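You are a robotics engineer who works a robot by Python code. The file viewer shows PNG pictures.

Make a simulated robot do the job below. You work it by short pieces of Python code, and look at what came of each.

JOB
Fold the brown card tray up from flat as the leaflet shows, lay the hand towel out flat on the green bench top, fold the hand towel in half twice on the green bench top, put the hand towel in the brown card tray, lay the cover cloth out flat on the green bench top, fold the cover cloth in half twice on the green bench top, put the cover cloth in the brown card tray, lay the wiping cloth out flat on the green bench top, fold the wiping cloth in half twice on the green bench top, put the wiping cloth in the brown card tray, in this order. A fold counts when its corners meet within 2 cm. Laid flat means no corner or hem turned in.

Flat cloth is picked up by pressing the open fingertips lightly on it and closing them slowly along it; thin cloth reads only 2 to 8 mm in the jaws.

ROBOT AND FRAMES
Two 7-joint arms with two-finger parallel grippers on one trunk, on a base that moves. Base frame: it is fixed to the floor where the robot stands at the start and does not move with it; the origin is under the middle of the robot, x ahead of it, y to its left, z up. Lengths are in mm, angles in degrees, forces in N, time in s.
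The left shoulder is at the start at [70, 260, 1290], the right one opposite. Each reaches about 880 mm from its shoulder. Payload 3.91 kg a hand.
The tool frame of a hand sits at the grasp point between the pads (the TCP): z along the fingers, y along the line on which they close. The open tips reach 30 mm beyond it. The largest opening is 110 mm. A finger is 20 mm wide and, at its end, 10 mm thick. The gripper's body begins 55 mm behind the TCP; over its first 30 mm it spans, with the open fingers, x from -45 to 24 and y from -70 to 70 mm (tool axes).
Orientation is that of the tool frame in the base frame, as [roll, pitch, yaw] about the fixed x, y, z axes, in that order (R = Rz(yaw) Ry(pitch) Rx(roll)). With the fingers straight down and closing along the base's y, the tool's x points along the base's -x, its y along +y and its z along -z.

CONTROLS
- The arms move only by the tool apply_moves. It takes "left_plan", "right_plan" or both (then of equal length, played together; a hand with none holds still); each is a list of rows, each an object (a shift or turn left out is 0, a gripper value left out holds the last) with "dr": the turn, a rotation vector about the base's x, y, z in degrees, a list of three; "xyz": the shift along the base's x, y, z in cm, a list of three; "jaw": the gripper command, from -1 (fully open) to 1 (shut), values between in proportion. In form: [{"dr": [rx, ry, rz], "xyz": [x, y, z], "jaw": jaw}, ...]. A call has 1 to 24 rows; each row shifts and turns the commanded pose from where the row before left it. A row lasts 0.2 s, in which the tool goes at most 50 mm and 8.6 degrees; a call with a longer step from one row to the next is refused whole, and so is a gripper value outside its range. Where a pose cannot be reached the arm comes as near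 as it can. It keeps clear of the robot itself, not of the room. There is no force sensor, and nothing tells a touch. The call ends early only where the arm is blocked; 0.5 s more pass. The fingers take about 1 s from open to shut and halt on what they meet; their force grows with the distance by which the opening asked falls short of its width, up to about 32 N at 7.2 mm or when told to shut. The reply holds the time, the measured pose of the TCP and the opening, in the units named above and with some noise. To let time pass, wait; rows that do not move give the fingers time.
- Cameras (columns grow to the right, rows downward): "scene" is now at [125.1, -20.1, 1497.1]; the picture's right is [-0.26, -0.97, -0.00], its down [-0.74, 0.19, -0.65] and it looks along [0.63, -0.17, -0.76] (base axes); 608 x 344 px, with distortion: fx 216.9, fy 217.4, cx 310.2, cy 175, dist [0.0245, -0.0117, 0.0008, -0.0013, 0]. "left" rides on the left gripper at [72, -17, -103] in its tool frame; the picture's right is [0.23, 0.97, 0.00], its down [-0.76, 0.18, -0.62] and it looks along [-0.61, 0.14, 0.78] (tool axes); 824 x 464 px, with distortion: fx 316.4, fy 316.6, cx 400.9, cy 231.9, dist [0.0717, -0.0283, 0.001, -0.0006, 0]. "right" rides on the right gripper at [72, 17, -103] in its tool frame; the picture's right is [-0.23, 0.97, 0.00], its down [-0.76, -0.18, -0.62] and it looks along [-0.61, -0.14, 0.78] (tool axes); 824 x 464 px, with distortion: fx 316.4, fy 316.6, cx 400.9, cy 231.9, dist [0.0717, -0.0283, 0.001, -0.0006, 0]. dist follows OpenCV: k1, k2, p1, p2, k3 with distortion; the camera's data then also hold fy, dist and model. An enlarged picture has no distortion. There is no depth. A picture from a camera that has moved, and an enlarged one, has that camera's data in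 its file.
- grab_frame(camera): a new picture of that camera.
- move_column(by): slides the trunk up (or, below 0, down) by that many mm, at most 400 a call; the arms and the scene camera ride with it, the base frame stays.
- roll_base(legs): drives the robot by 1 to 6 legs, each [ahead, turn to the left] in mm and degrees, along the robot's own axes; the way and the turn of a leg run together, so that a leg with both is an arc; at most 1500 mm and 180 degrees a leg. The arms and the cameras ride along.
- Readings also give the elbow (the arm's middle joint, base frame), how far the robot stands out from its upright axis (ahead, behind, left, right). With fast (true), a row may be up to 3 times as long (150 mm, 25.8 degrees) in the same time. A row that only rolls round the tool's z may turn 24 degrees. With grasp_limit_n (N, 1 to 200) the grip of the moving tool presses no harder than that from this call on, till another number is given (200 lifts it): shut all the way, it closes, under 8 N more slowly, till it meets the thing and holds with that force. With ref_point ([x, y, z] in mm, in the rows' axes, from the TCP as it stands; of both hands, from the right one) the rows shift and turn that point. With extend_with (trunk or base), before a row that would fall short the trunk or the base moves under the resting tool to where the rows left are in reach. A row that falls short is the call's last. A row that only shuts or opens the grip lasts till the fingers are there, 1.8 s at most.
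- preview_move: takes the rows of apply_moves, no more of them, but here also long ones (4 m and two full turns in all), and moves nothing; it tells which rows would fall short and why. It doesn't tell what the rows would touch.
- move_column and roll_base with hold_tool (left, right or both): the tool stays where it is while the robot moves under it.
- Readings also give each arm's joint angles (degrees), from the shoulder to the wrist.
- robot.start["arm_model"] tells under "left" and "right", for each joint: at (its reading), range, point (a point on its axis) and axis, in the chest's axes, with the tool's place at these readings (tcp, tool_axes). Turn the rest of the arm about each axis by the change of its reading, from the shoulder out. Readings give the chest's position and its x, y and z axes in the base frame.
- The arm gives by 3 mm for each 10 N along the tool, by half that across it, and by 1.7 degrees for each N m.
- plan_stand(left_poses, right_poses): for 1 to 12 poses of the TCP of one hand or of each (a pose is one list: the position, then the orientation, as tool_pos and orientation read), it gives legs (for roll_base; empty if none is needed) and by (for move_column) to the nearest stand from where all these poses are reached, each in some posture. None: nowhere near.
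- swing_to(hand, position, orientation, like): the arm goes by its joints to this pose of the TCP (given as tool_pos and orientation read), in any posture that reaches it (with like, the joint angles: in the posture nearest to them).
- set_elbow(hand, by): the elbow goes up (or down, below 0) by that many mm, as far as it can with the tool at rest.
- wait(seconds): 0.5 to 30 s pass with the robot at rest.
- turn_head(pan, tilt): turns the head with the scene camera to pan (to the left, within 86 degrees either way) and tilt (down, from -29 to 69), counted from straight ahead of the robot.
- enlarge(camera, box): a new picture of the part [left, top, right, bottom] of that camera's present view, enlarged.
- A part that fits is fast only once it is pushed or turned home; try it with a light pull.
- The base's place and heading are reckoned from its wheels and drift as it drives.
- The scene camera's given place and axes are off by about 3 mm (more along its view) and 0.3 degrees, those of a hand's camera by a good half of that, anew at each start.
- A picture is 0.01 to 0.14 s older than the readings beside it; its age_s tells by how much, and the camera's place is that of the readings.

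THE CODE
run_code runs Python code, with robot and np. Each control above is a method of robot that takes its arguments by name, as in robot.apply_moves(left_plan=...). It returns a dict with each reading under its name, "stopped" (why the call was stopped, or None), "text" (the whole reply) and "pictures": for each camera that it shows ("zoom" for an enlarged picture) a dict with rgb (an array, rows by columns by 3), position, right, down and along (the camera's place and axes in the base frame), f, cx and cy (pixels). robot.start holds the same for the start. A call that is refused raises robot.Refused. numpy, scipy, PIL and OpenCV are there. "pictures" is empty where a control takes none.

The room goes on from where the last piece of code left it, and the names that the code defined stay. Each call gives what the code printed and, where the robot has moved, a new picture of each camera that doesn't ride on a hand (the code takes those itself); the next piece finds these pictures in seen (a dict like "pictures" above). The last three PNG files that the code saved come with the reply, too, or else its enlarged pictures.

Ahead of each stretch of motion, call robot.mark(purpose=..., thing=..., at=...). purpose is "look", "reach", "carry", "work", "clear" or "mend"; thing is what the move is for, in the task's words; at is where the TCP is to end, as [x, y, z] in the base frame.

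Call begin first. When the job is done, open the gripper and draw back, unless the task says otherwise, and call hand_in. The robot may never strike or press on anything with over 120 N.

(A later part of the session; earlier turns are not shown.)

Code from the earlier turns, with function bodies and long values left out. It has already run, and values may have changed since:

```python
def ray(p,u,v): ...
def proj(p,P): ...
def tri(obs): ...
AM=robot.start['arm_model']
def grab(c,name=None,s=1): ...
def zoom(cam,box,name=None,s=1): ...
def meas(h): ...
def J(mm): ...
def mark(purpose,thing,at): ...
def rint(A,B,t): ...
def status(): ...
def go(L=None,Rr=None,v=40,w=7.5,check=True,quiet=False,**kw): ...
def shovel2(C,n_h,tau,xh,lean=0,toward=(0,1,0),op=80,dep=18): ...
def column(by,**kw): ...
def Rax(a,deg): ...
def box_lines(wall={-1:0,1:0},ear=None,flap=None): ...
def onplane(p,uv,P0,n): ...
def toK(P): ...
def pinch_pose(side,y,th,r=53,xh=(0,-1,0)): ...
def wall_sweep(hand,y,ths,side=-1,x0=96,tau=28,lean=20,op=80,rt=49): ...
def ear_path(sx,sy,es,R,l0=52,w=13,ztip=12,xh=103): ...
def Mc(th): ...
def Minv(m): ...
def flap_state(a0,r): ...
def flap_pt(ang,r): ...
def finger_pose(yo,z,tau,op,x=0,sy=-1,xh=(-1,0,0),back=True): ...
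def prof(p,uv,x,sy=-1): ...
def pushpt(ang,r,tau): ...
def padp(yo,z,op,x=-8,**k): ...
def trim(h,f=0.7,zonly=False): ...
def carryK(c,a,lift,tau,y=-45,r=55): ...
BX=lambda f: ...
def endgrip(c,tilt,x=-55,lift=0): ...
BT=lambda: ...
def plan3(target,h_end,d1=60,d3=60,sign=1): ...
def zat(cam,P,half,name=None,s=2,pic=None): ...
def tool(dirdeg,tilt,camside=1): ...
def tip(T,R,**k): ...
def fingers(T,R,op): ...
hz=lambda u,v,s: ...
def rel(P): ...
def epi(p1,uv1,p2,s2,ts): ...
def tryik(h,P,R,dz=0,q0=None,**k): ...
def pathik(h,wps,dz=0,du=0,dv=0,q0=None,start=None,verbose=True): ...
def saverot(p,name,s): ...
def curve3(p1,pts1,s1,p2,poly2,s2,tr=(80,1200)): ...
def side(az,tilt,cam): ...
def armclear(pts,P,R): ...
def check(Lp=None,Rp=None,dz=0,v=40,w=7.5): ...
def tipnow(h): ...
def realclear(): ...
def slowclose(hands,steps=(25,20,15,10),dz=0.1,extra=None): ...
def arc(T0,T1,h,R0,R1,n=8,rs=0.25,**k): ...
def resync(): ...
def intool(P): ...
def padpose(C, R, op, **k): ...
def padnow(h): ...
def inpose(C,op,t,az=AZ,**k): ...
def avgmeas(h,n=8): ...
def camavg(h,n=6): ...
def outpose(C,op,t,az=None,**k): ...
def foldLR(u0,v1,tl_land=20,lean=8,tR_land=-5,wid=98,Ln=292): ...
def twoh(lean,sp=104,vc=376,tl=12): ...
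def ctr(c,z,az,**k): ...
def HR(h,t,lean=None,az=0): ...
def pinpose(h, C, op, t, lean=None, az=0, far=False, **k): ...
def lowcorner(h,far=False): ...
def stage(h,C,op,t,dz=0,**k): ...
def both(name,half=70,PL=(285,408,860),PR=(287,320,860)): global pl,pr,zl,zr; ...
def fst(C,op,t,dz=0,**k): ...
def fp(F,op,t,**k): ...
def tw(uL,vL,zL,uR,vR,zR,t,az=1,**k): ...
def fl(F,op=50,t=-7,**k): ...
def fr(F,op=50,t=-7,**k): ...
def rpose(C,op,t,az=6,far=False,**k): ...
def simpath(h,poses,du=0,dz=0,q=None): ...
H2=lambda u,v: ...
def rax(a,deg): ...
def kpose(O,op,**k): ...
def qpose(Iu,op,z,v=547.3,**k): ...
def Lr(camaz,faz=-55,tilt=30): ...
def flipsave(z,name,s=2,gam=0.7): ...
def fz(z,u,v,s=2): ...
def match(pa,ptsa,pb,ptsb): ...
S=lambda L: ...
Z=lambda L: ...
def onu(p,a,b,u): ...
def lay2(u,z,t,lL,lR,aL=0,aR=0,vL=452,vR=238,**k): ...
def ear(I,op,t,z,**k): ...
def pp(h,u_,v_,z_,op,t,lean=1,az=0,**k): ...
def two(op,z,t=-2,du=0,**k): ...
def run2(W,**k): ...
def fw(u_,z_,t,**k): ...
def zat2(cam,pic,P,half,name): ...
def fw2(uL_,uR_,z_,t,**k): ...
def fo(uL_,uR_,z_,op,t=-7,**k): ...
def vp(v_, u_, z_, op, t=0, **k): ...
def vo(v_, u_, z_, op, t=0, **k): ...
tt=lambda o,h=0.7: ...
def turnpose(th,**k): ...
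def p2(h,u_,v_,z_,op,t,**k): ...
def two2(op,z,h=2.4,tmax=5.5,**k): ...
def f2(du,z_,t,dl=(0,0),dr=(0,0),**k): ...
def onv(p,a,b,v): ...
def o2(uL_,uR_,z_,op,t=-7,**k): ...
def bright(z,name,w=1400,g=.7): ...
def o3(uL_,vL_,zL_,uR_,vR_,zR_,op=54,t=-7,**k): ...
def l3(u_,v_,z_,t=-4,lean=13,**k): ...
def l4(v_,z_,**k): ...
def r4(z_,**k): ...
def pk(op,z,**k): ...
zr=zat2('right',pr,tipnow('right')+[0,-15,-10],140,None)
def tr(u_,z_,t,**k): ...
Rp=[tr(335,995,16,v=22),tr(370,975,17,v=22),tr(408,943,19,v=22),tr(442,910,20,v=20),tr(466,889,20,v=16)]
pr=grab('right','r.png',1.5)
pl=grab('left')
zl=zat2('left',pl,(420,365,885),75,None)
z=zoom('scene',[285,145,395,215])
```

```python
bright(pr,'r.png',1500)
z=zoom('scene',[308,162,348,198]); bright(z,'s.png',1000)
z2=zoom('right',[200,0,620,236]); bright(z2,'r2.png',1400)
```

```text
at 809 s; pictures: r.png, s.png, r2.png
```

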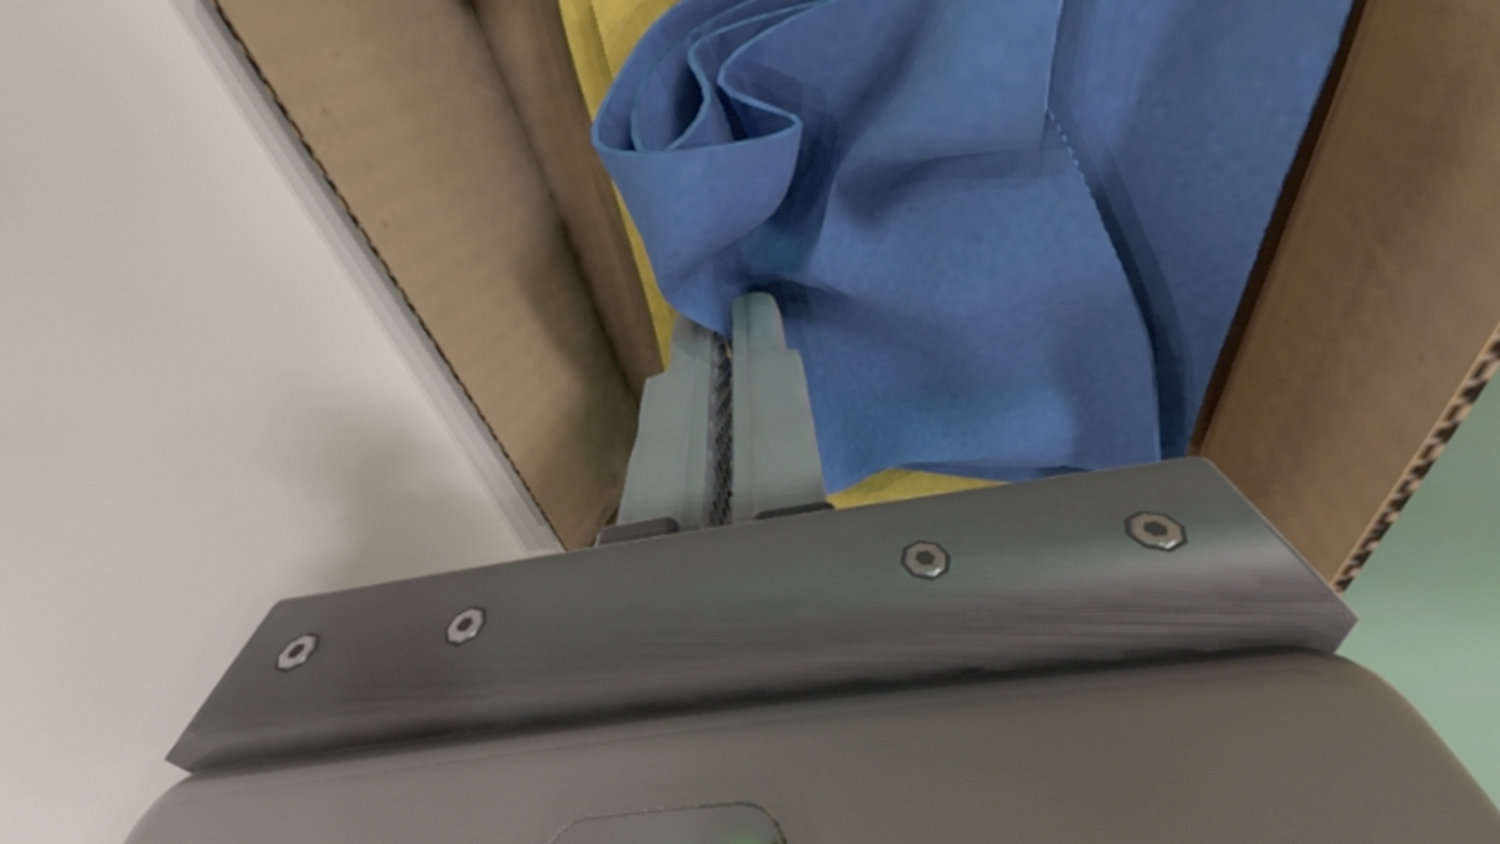

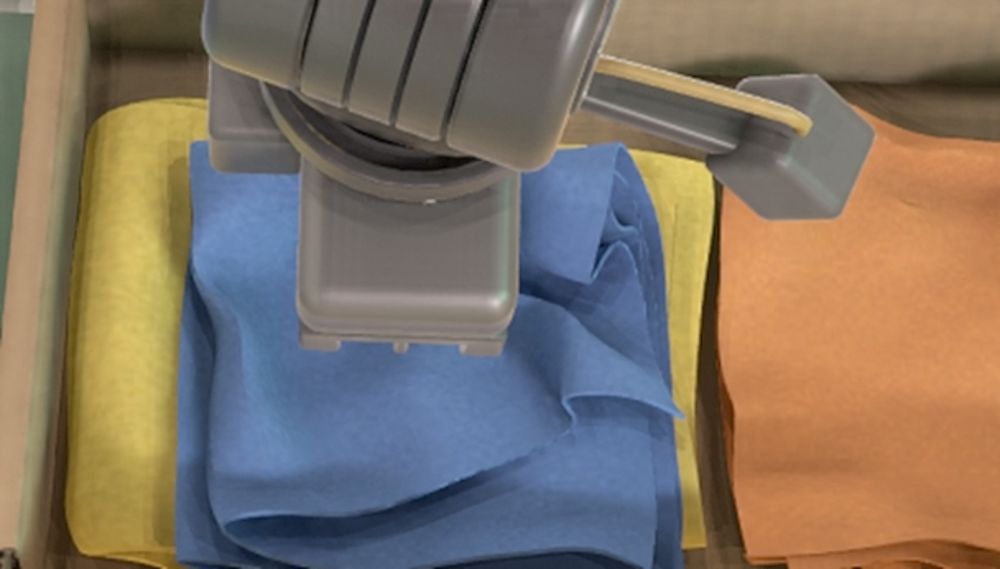

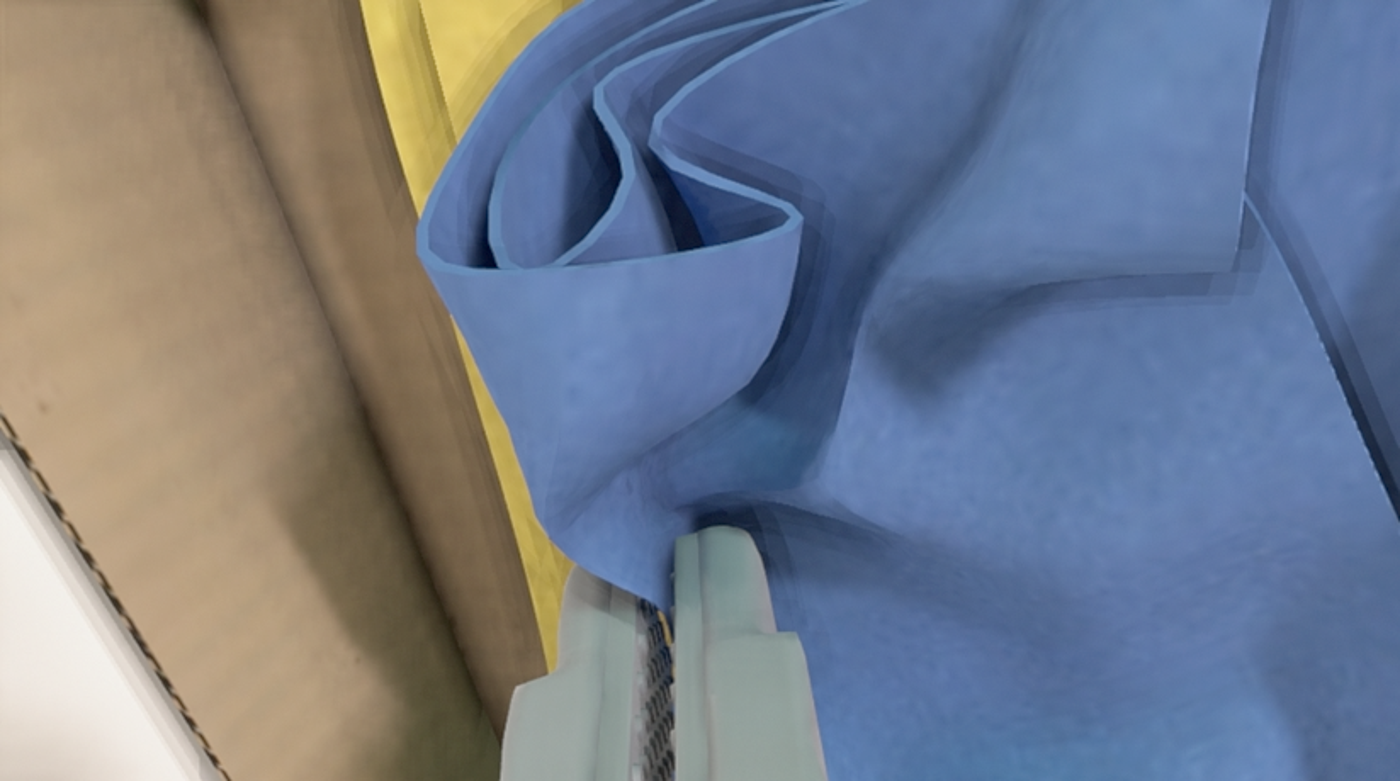

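```python
W=[tr(472,885,20,v=10), tr(478,881,20,v=8), rpose((478,361,881),30,20,az=0,n=4)]
check(None,W)
mark('carry','wiping cloth',(470,361,910))
go(None,W)
both('b.png',75,(420,350,885),(440,350,885))
bright(zl,'l.png',1200); bright(pr,'r.png',1300)
z=zoom('scene',[300,160,356,200]); bright(z,'s.png',1100)
```

```text
right rows 6 err 0 margin 21 leaf 305 shelf 280 bodyz 938 q [64, 0, -99, 51, -53, -30, 47] elb [ 285.  170. 1262.]
every row is in reach
left at [ 294.7  544.6 1161.4] err [-2.1 -0.2 -0.8] ang 0.0 open 59.5 q [98, 30, -104, 129, -69, -12, 96] elb [ 263.  818. 1471.]
right at [481.1 362.6 917. ] err [-0.8  1.6  2.7] ang 0.1 open 30.4 q [73, -5, -125, 54, -46, -14, 67] elb [ 299.  198. 1309.]
at 811 s; pictures: scene, l.png, r.png, s.png
```

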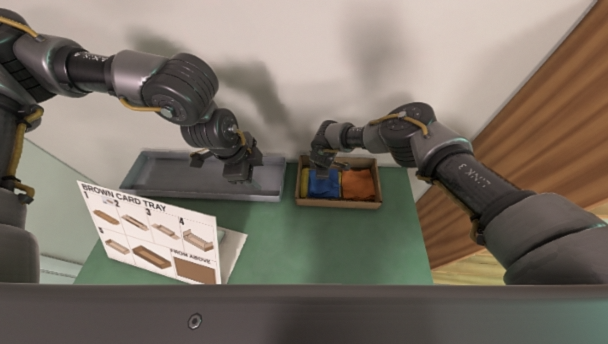

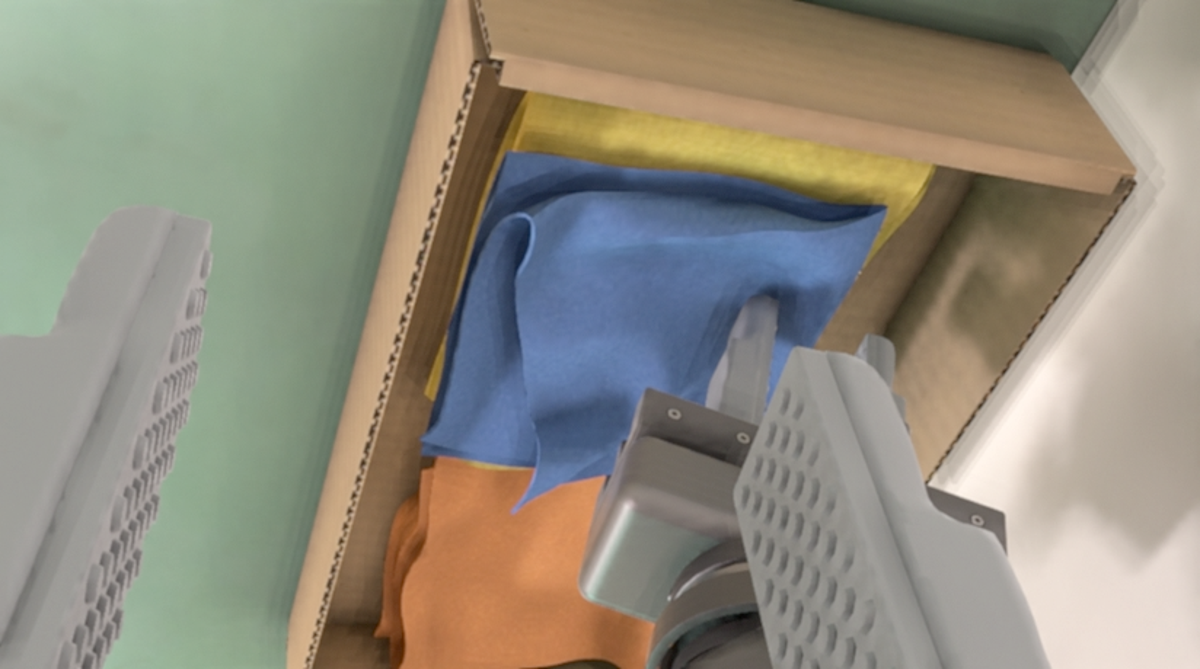

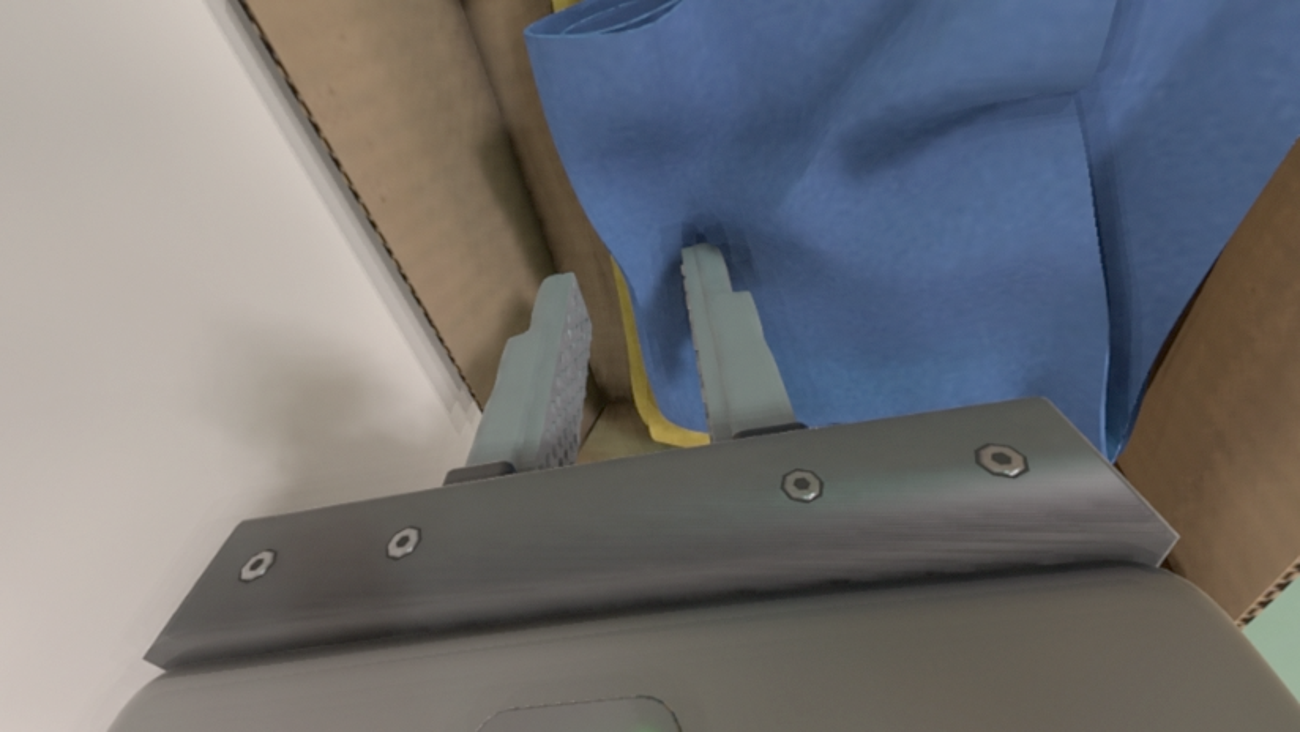

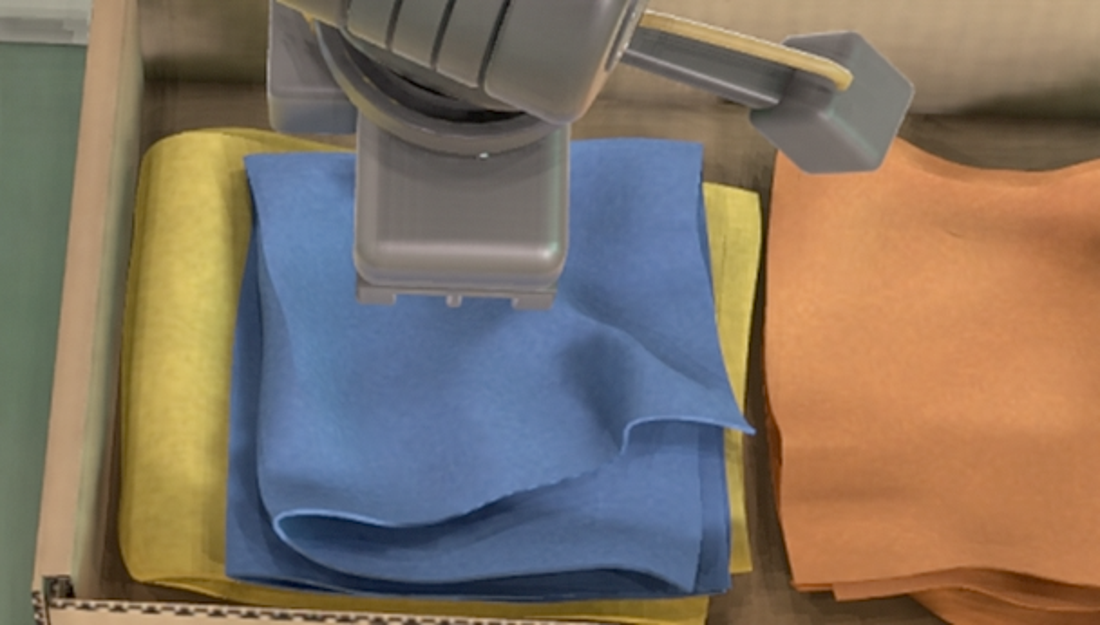

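```python
zs=z
ss=1100/zs['rgb'].shape[1]; sl=1200/zl['rgb'].shape[1]
print(zs['rgb'].shape, zl['rgb'].shape)
def T2(a,b): 
    return tri([(zs,a[0]/ss,a[1]/ss),(zl,b[0]/sl,b[1]/sl)])
try:
    for n,a,b in [('top',(752,432),(513,513)),('c2',(695,590),(422,441)),('c3',(730,590),(420,455)),('nl',(227,577),(508,152)),('fl',(245,156),(886,207)),('loop',(275,522),(528,214)),('pleat',(622,450),(537,437))]:
        print(n,T2(a,b))
except Exception as e: print(e)
```

```text
(346, 608, 3) (460, 824, 3)
top (array([403. , 285.5, 910.1]), [0.5, 0.5])
c2 (array([368.9, 298.3, 891.7]), [0.5, 0.5])
c3 (array([370.3, 289.6, 889.7]), [0.5, 0.5])
nl (array([370. , 412.2, 887.1]), [0.3, 0.3])
fl (array([494.7, 413.4, 886.6]), [0.2, 0.2])
loop (array([377.9, 400.9, 900.4]), [0.3, 0.3])
pleat (array([403. , 316.1, 902. ]), [1.9, 1.9])
at 811 s; pictures: none, as the robot has not moved
```

```python
def sp(C,op,t=45,az=90,cam=1,**k):
    R=side(az,t,cam); d=np.array([np.cos(np.radians(az)),np.sin(np.radians(az)),0]); yh=R[:,1]*np.sign(R[:,1]@d); k.setdefault('j',J(op))
    return tip(np.array(C,float)+yh*op/2,R,**k)
print(AM['right']['range'])
for cam in (1,-1):
    R0=side(0,20,-1); R1=side(90,45,cam)
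    W=[rpose((472,360,905),30,20,az=0,v=14), tip((450,310,935),rint(R0,R1,.5),j=J(30)), sp((410,255,915),30,45,90,cam), sp((410,296,898),30,45,90,cam), sp((385,300,898),6,45,90,cam)]
    check(None,W)
im=zl['rgb'].copy()
```

```text
[[-66.0, 170.0], [-23.0, 147.0], [-147.0, 147.0], [2.0, 144.0], [-84.0, 84.0], [-115.0, 115.0], [-172.0, 172.0]]
right rows 21 err 0 margin 21 leaf 314 shelf 78 bodyz 911 q [44, 30, -67, 72, -51, 5, 114] elb [ 200.  -29. 1191.]
every row is in reach
right rows 19 err 0 margin 21 leaf 314 shelf 66 bodyz 911 q [54, 32, -90, 75, -34, 13, -53] elb [ 227.  -39. 1232.]
every row is in reach
at 811 s; pictures: scene
```

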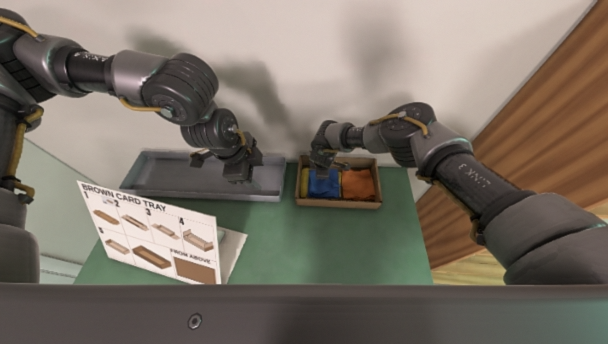

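```python
R0=side(0,20,-1); R1=side(90,45,1)
W=[rpose((472,360,905),30,20,az=0,v=14), tip((448,305,936),rint(R0,R1,.5),j=J(30)), sp((410,260,910),30,45)]
check(None,W)
mark('mend','wiping cloth, top corner',(410,250,942))
go(None,W)
both('b.png',75,(420,330,895),(410,300,900))
bright(zl,'l.png',1300); bright(zr,'r.png',1300)
zs=zoom('scene',[300,160,356,200]); bright(zs,'s.png',1100)
```

```text
right rows 18 err 0 margin 21 leaf 314 shelf 83 bodyz 931 q [48, 32, -68, 69, -53, 10, 114] elb [ 212.  -41. 1213.]
every row is in reach
left at [ 294.6  544.3 1161.5] err [-2.2 -0.6 -0.7] ang 0.0 open 59.5 q [98, 30, -104, 129, -69, -12, 96] elb [ 263.  818. 1471.]
right at [408.9 249.4 945. ] err [-1.1  0.   3.2] ang 0.5 open 30.4 q [54, 34, -83, 73, -42, 14, 122] elb [ 227.  -52. 1240.]
at 815 s; pictures: scene, l.png, r.png, s.png
```

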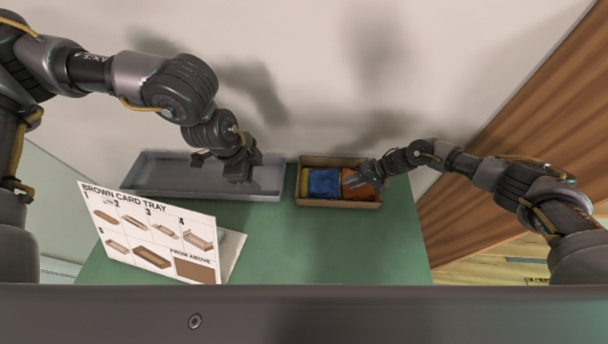

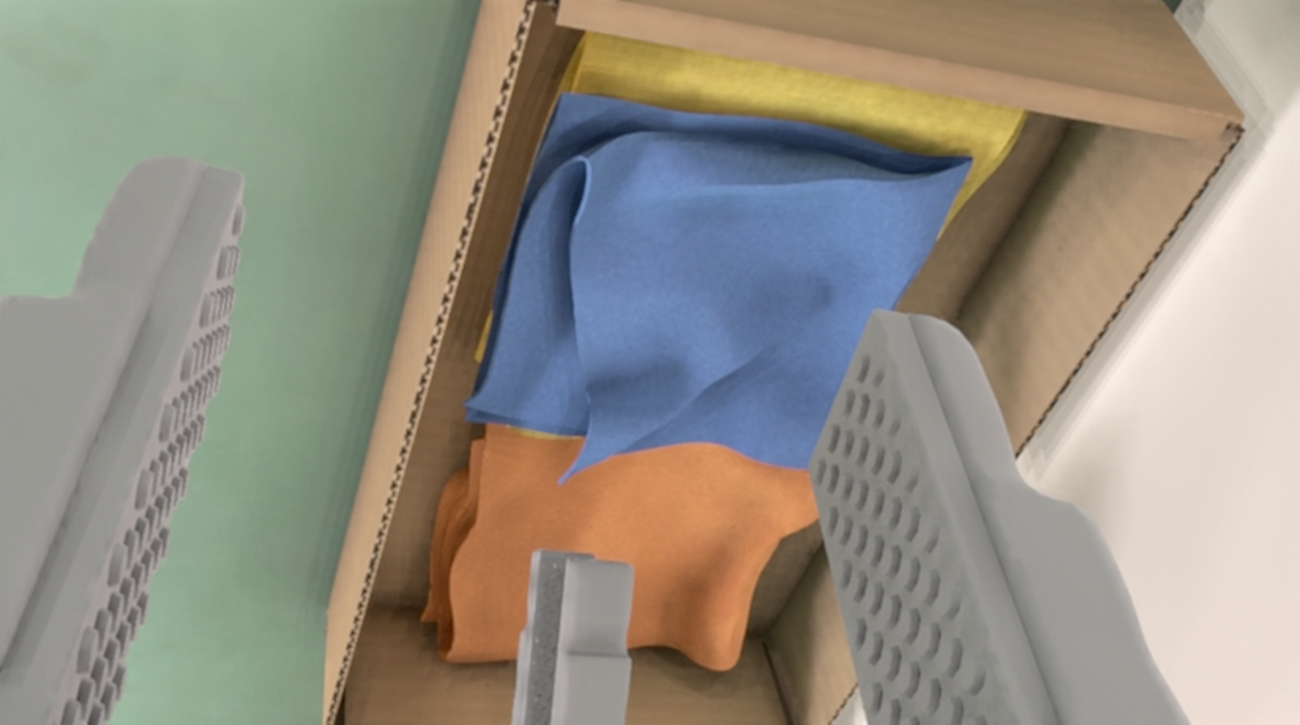

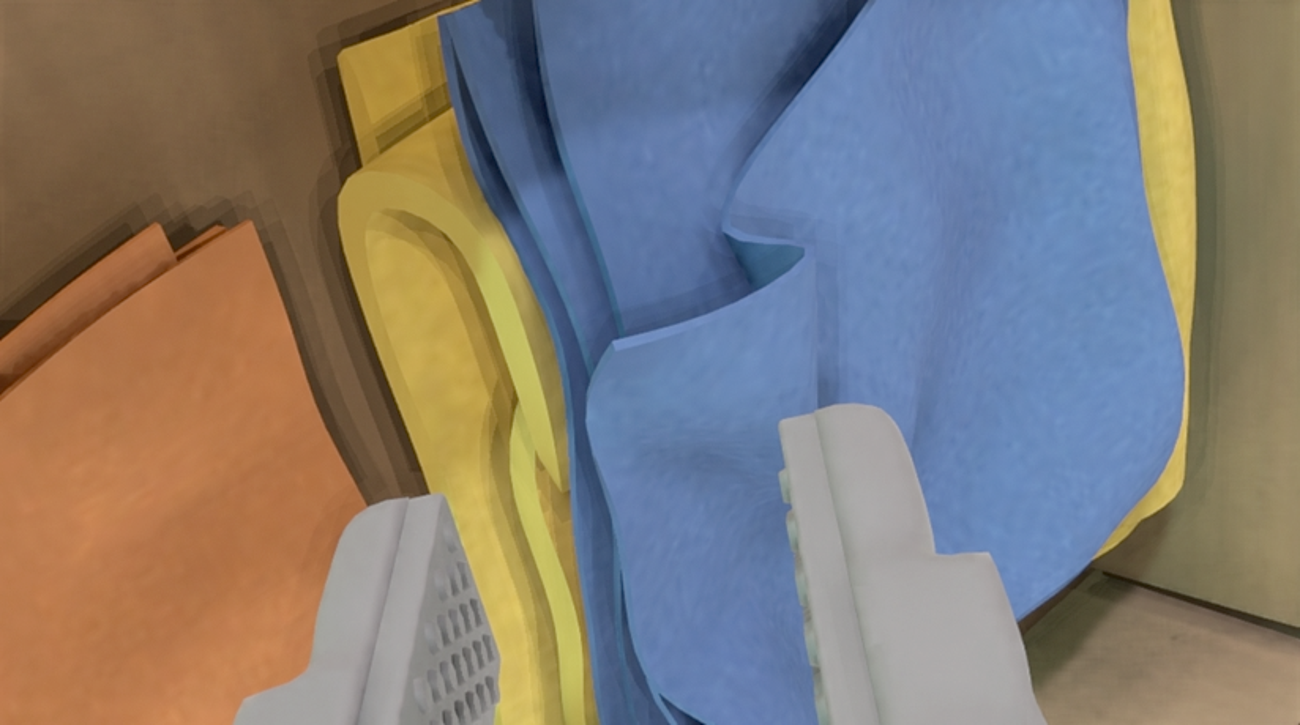

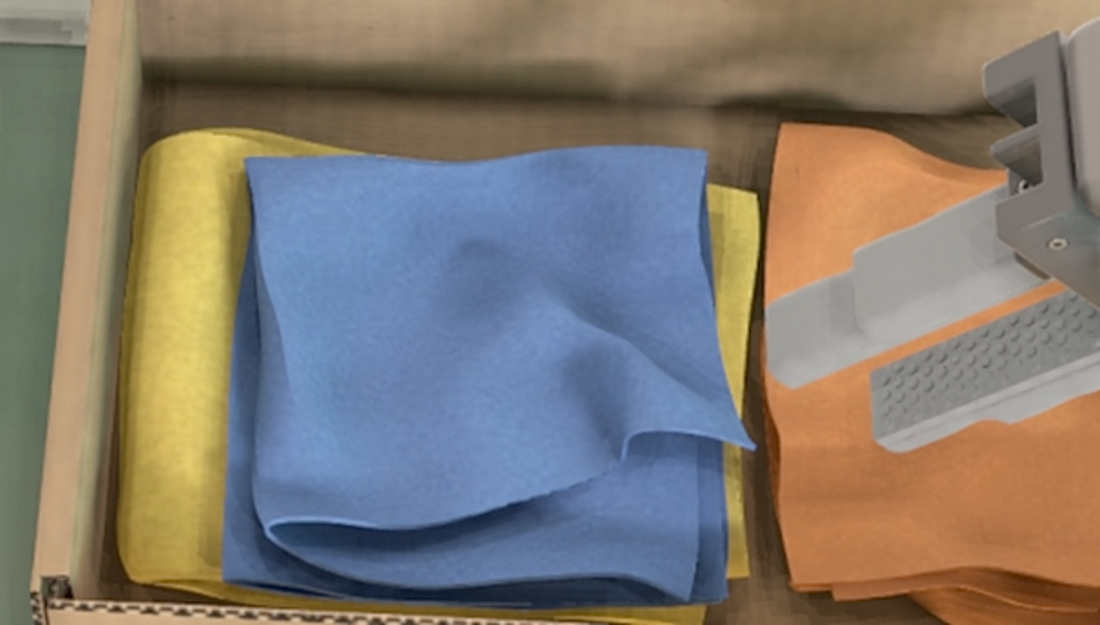

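```python
def T3(s=None,l=None,r=None,ws=1100,wl=1300,wr=1300):
    o=[]
    for p,a,w in((zs,s,ws),(zl,l,wl),(zr,r,wr)):
        if a is not None:
            k=w/p['rgb'].shape[1]; o.append((p,(a[0]+.5)/k-.5,(a[1]+.5)/k-.5))
    return tri(o)
print('corner all',T3((756,448),(561,483),(615,347)),'LR',T3(None,(561,483),(615,347)),'SR',T3((756,448),None,(615,347)))
print('pleat top',T3((628,436),None,(805,248)),'bottom',T3((622,460),(588,397),(724,231)))
print('upper pad tip near corner', T3((795,389),(532,551),(779,422)))
print('lower pad tip near corner', T3((876,440),None,(443,494)))
P,R=meas('right')[:2] if isinstance(meas('right'),tuple) else (None,None)
print(P,R)
if P is not None:
    for y in (15.2,-15.2): print(P+R@np.array([10,y,30]), P+R@np.array([-10,y,30]))
bright(pr,'r.png',1500)
```

```text
corner all (array([399.7, 285.8, 910.2]), [1.8, 0.9, 1.6]) LR (array([400.3, 287. , 910.4]), [0.7, 0.7]) SR (array([398.4, 284.8, 912.7]), [1.3, 1.3])
pleat top (array([401.3, 315.6, 911.5]), [1.4, 1.4]) bottom (array([401.5, 316. , 899.2]), [1.3, 0.8, 0.5])
upper pad tip near corner (array([395.4, 279.3, 938.4]), [2.9, 7.9, 5.0])
lower pad tip near corner (array([398.5, 256.6, 918.4]), [1.3, 1.3])
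[408.9 249.4 945. ] [[-1.   0.   0. ]
 [ 0.   0.7  0.7]
 [ 0.   0.7 -0.7]]
[399.1 281.4 934.4] [419.1 281.3 934.4]
[398.9 259.8 913. ] [418.9 259.6 913. ]
at 815 s; pictures: r.png
```

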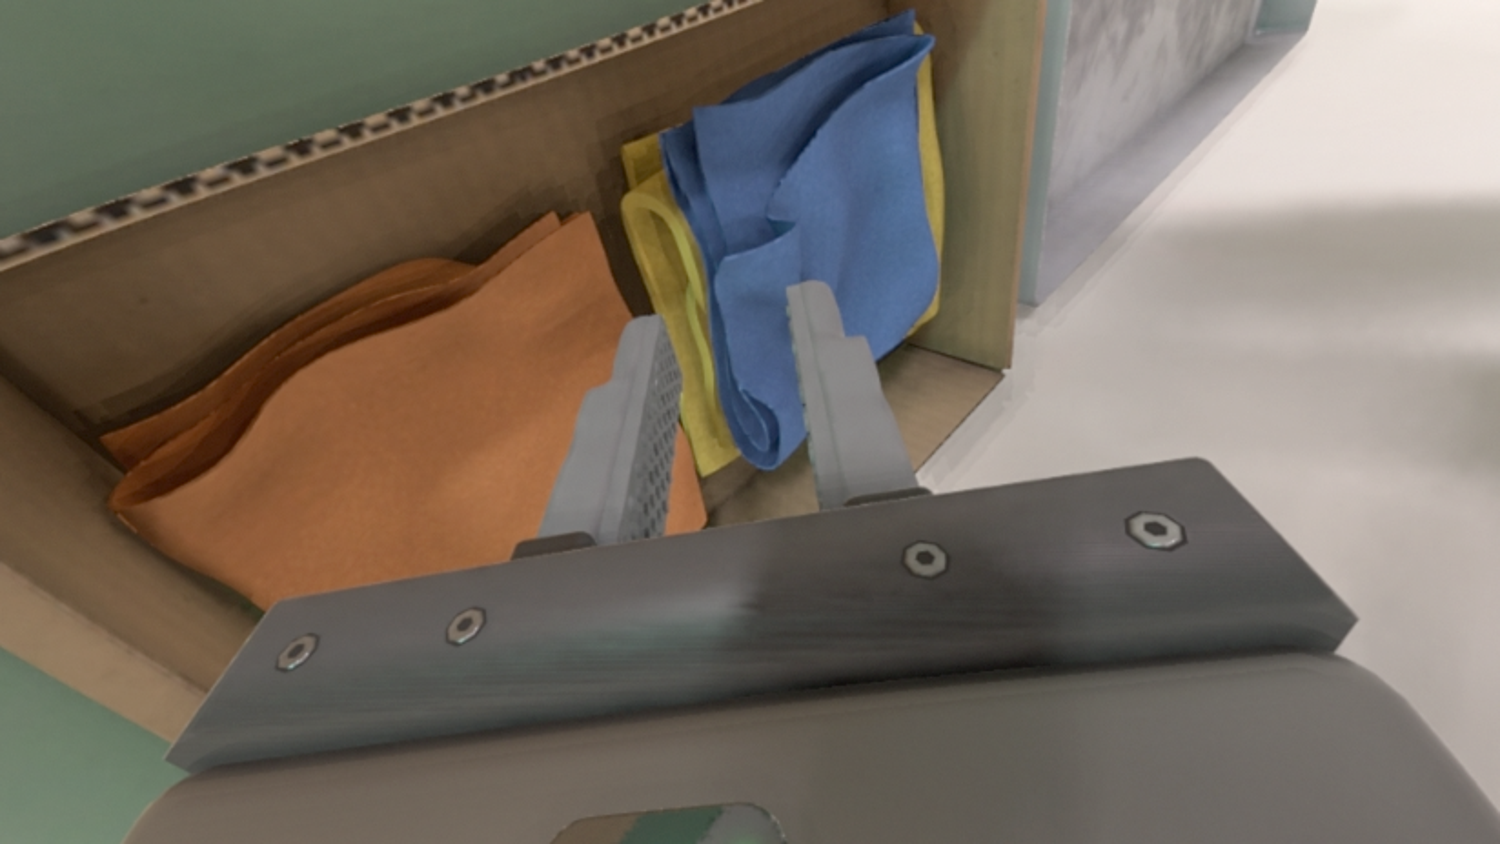

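```python
def edge3(pa,wa,A,pb,wb,B,dr=(60,260)):
    ka=wa/pa['rgb'].shape[1]; kb=wb/pb['rgb'].shape[1]
    B=np.array(B,float); Bd=np.concatenate([np.linspace(a,b,40) for a,b in zip(B[:-1],B[1:])]); Bd=(Bd+.5)/kb-.5
    out=[]
    for a in A:
        o,d=ray(pa,(a[0]+.5)/ka-.5,(a[1]+.5)/ka-.5); t=np.arange(dr[0],dr[1],.25); X=o+t[:,None]*d
        uv=proj(pb,X); D=np.linalg.norm(uv[:,None]-Bd[None],axis=2).min(1); i=D.argmin(); out.append(X[i]); print(a,X[i].round(1),round(D[i],1))
    return np.array(out)
print('top'); edge3(zr,1300,[(615,347),(592,380),(587,410),(595,460),(612,530),(625,600),(640,660)],zs,1100,[(756,448),(740,420),(724,370),(714,300),(705,240),(702,200),(706,152)])
print('top L'); edge3(zr,1300,[(615,347),(592,380),(587,410),(595,460),(612,530),(625,600),(640,660)],zl,1300,[(561,483),(580,470),(620,454),(690,443),(720,446),(760,462),(808,468)])
print('2'); edge3(zr,1300,[(540,70),(560,155),(590,250),(615,320)],zs,1100,[(690,598),(697,560),(698,500),(696,440),(695,380)])
print('3'); edge3(zr,1300,[(445,20),(480,115),(530,215),(565,310),(590,370)],zs,1100,[(727,598),(725,520),(722,445),(718,360)])
k=1300/zr['rgb'].shape[1]
print(proj(zr,np.array([P+R@np.array([10,y,zz]) for y in(15.2,-15.2) for zz in (30,27)]))*k)
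```

```text
top
(615, 347) [400.3 286.1 911.8] 0.1
(592, 380) [404.9 286.1 906.7] 0.2
(587, 410) [409.4 286.9 903.3] 0.1
(595, 460) [416.7 288.  900.8] 0.3
(612, 530) [428.  290.  897.7] 0.4
(625, 600) [439.  290.5 895.8] 0.4
(640, 660) [449.3 291.2 894.4] 0.2
top L
(615, 347) [401.9 288.4 908.9] 0.1
(592, 380) [405.9 287.5 904.8] 0.1
(587, 410) [409.9 287.6 902.4] 0.3
(595, 460) [418.1 289.6 898.7] 0.2
(612, 530) [429.2 291.3 895.9] 0.3
(625, 600) [441.  292.4 893.2] 0.4
(640, 660) [451.4 293.  891.9] 0.2
2
(540, 70) [377.3 297.8 896.4] 0.2
(560, 155) [386.  297.6 896.4] 0.3
(590, 250) [396.4 297.5 897.5] 0.2
(615, 320) [404.5 297.6 898.7] 0.0
3
(445, 20) [370.  290.6 892.8] 0.2
(480, 115) [379.3 290.6 894.1] 0.2
(530, 215) [389.7 291.  897.3] 0.4
(565, 310) [400.4 291.2 898.5] 0.5
(590, 370) [407.4 291.4 899.8] 0.2
[[744.1 389.5]
 [746.1 403.8]
 [425.7 458.1]
 [422.4 473.1]]
at 815 s; pictures: none, as the robot has not moved
```

```python
zr0=zr
W=[sp((402,279,899),30,45,v=12)]
check(None,W)
go(None,W)
both('b.png',55,(400,300,900),(402,295,905))
bright(zl,'l.png',1300); bright(zr,'r.png',1300)
zs=zoom('scene',[316,175,352,199]); bright(zs,'s.png',1100)
```

```text
right rows 2 err 0 margin 40 leaf 410 shelf 83 bodyz 920 q [51, 31, -79, 70, -44, 13, 120] elb [ 221.  -35. 1224.]
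every row is in reach
left at [ 294.6  544.9 1161.4] err [-2.2  0.1 -0.8] ang 0.0 open 59.5 q [98, 30, -104, 129, -69, -12, 96] elb [ 263.  818. 1471.]
right at [400.1 268.9 935.2] err [-1.9  0.5  4.4] ang 0.6 open 30.4 q [52, 32, -83, 73, -41, 12, 123] elb [ 224.  -43. 1230.]
at 816 s; pictures: scene, l.png, r.png, s.png
```

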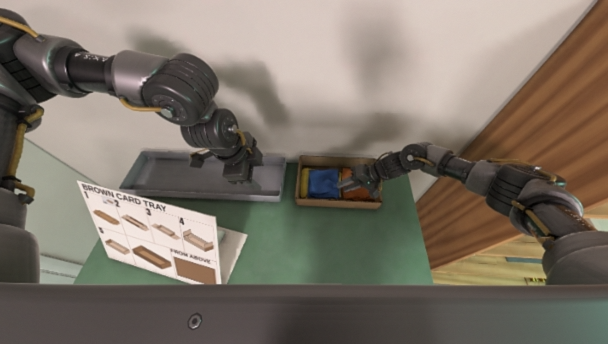

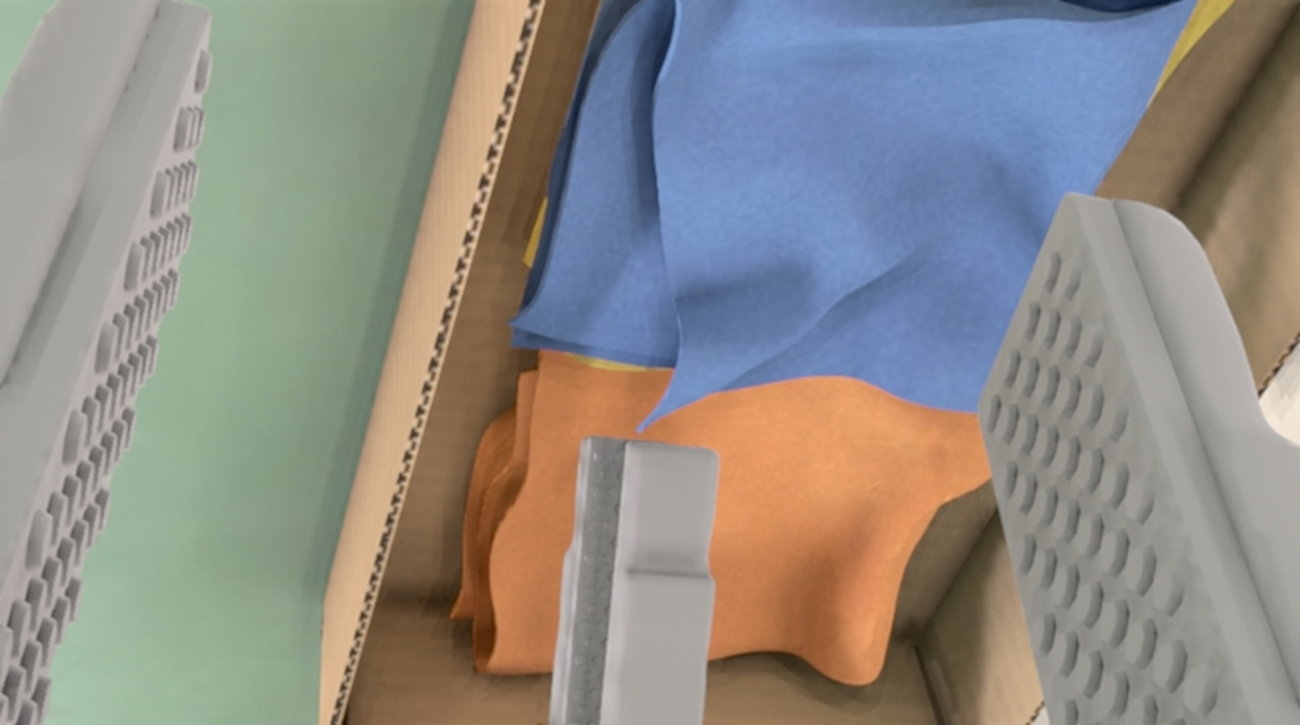

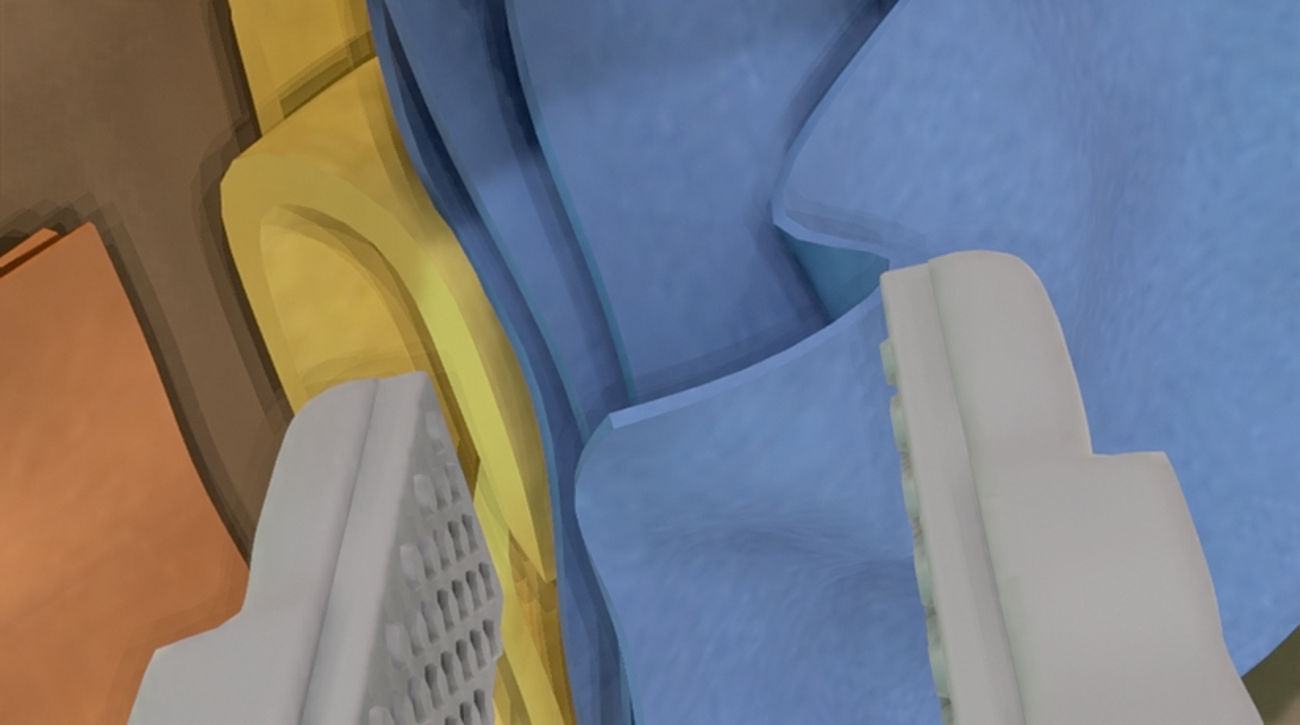

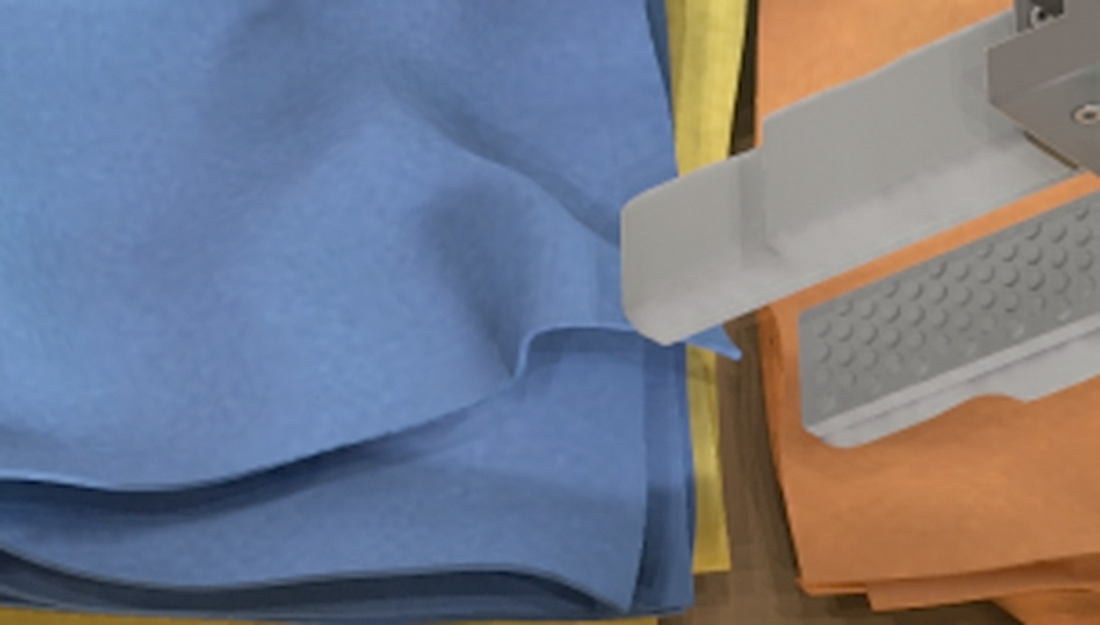

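```python
print('pad near', T3((803,428),None,(427,372)), 'pad far', T3((798,313),None,(503,600)))
print('corner', T3((741,356),None,(612,420)), T3(None,(637,431),(612,420)))
k=1300/824
print('RR',tri([(zr0,615/k,347/k),(zr,612/k,420/k)]), tri([(zr0,724/k,231/k),(zr,776/k,222/k)]))
print('2'); edge3(zr,1300,[(515,50),(545,155),(595,280),(628,390)],zs,1100,[(628,608),(642,540),(646,450),(643,340),(640,250)])
print('3'); edge3(zr,1300,[(400,40),(470,200),(540,330),(580,430)],zs,1100,[(685,608),(686,500),(683,350),(680,250)])
print('4'); edge3(zr,1300,[(405,130),(470,265),(520,350),(545,450),(555,570)],zs,1100,[(694,608),(694,500),(688,350),(678,170)])
P,R=meas('right'); print(P+R@np.array([0,-15.2,30]))
```

```text
pad near (array([390.2, 275.3, 906.5]), [1.3, 1.3]) pad far (array([409.1, 275. , 906.8]), [1.1, 1.1])
corner (array([398.1, 284.6, 912.7]), [1.0, 1.0]) (array([399.7, 286.3, 910.4]), [0.9, 0.9])
RR (array([400.3, 286. , 911.5]), [0.3, 0.3]) (array([401.9, 316.1, 899.2]), [0.2, 0.2])
2
(515, 50) [379.6 297.7 895.9] 0.2
(545, 155) [387.4 297.1 896.7] 0.5
(595, 280) [397.5 297.2 898.3] 0.6
(628, 390) [407.1 297.2 898.7] 0.4
3
(400, 40) [376.5 291.1 891.9] 0.5
(470, 200) [388.4 291.1 894.4] 0.3
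(540, 330) [398.7 291.3 897.9] 0.3
(580, 430) [407.3 291.3 899.1] 0.5
4
(405, 130) [382.7 289.6 891.2] 0.1
(470, 265) [393.2 289.8 893.7] 0.7
(520, 350) [400.2 290.2 896.1] 0.9
(545, 450) [409.3 290.  895.5] 1.2
(555, 570) [422.2 289.9 891.6] 0.6
[400.2 279.  903.1]
at 816 s; pictures: none, as the robot has not moved
```

```python
W=[sp((400,285,895),30,45,v=8), sp((400,296,895.5),30,45,v=8), sp((400,303,897.5),30,45,v=7)]
check(None,W)
go(None,W)
both('b.png',55,(400,300,900),(402,300,905))
bright(zl,'l.png',1300); bright(zr,'r.png',1300)
zs=zoom('scene',[316,175,352,199]); bright(zs,'s.png',1100)
```

```text
right rows 5 err 0 margin 37 leaf 389 shelf 92 bodyz 916 q [48, 29, -74, 70, -47, 9, 118] elb [ 219.  -19. 1210.]
every row is in reach
left at [ 294.6  544.5 1161.4] err [-2.2 -0.3 -0.8] ang 0.0 open 59.5 q [98, 30, -104, 129, -69, -12, 96] elb [ 263.  818. 1471.]
right at [398.8 291.3 934.8] err [-1.2 -1.1  5.5] ang 0.4 open 30.4 q [53, 30, -84, 73, -40, 11, 125] elb [ 232.  -27. 1226.]
at 817 s; pictures: scene, l.png, r.png, s.png
```

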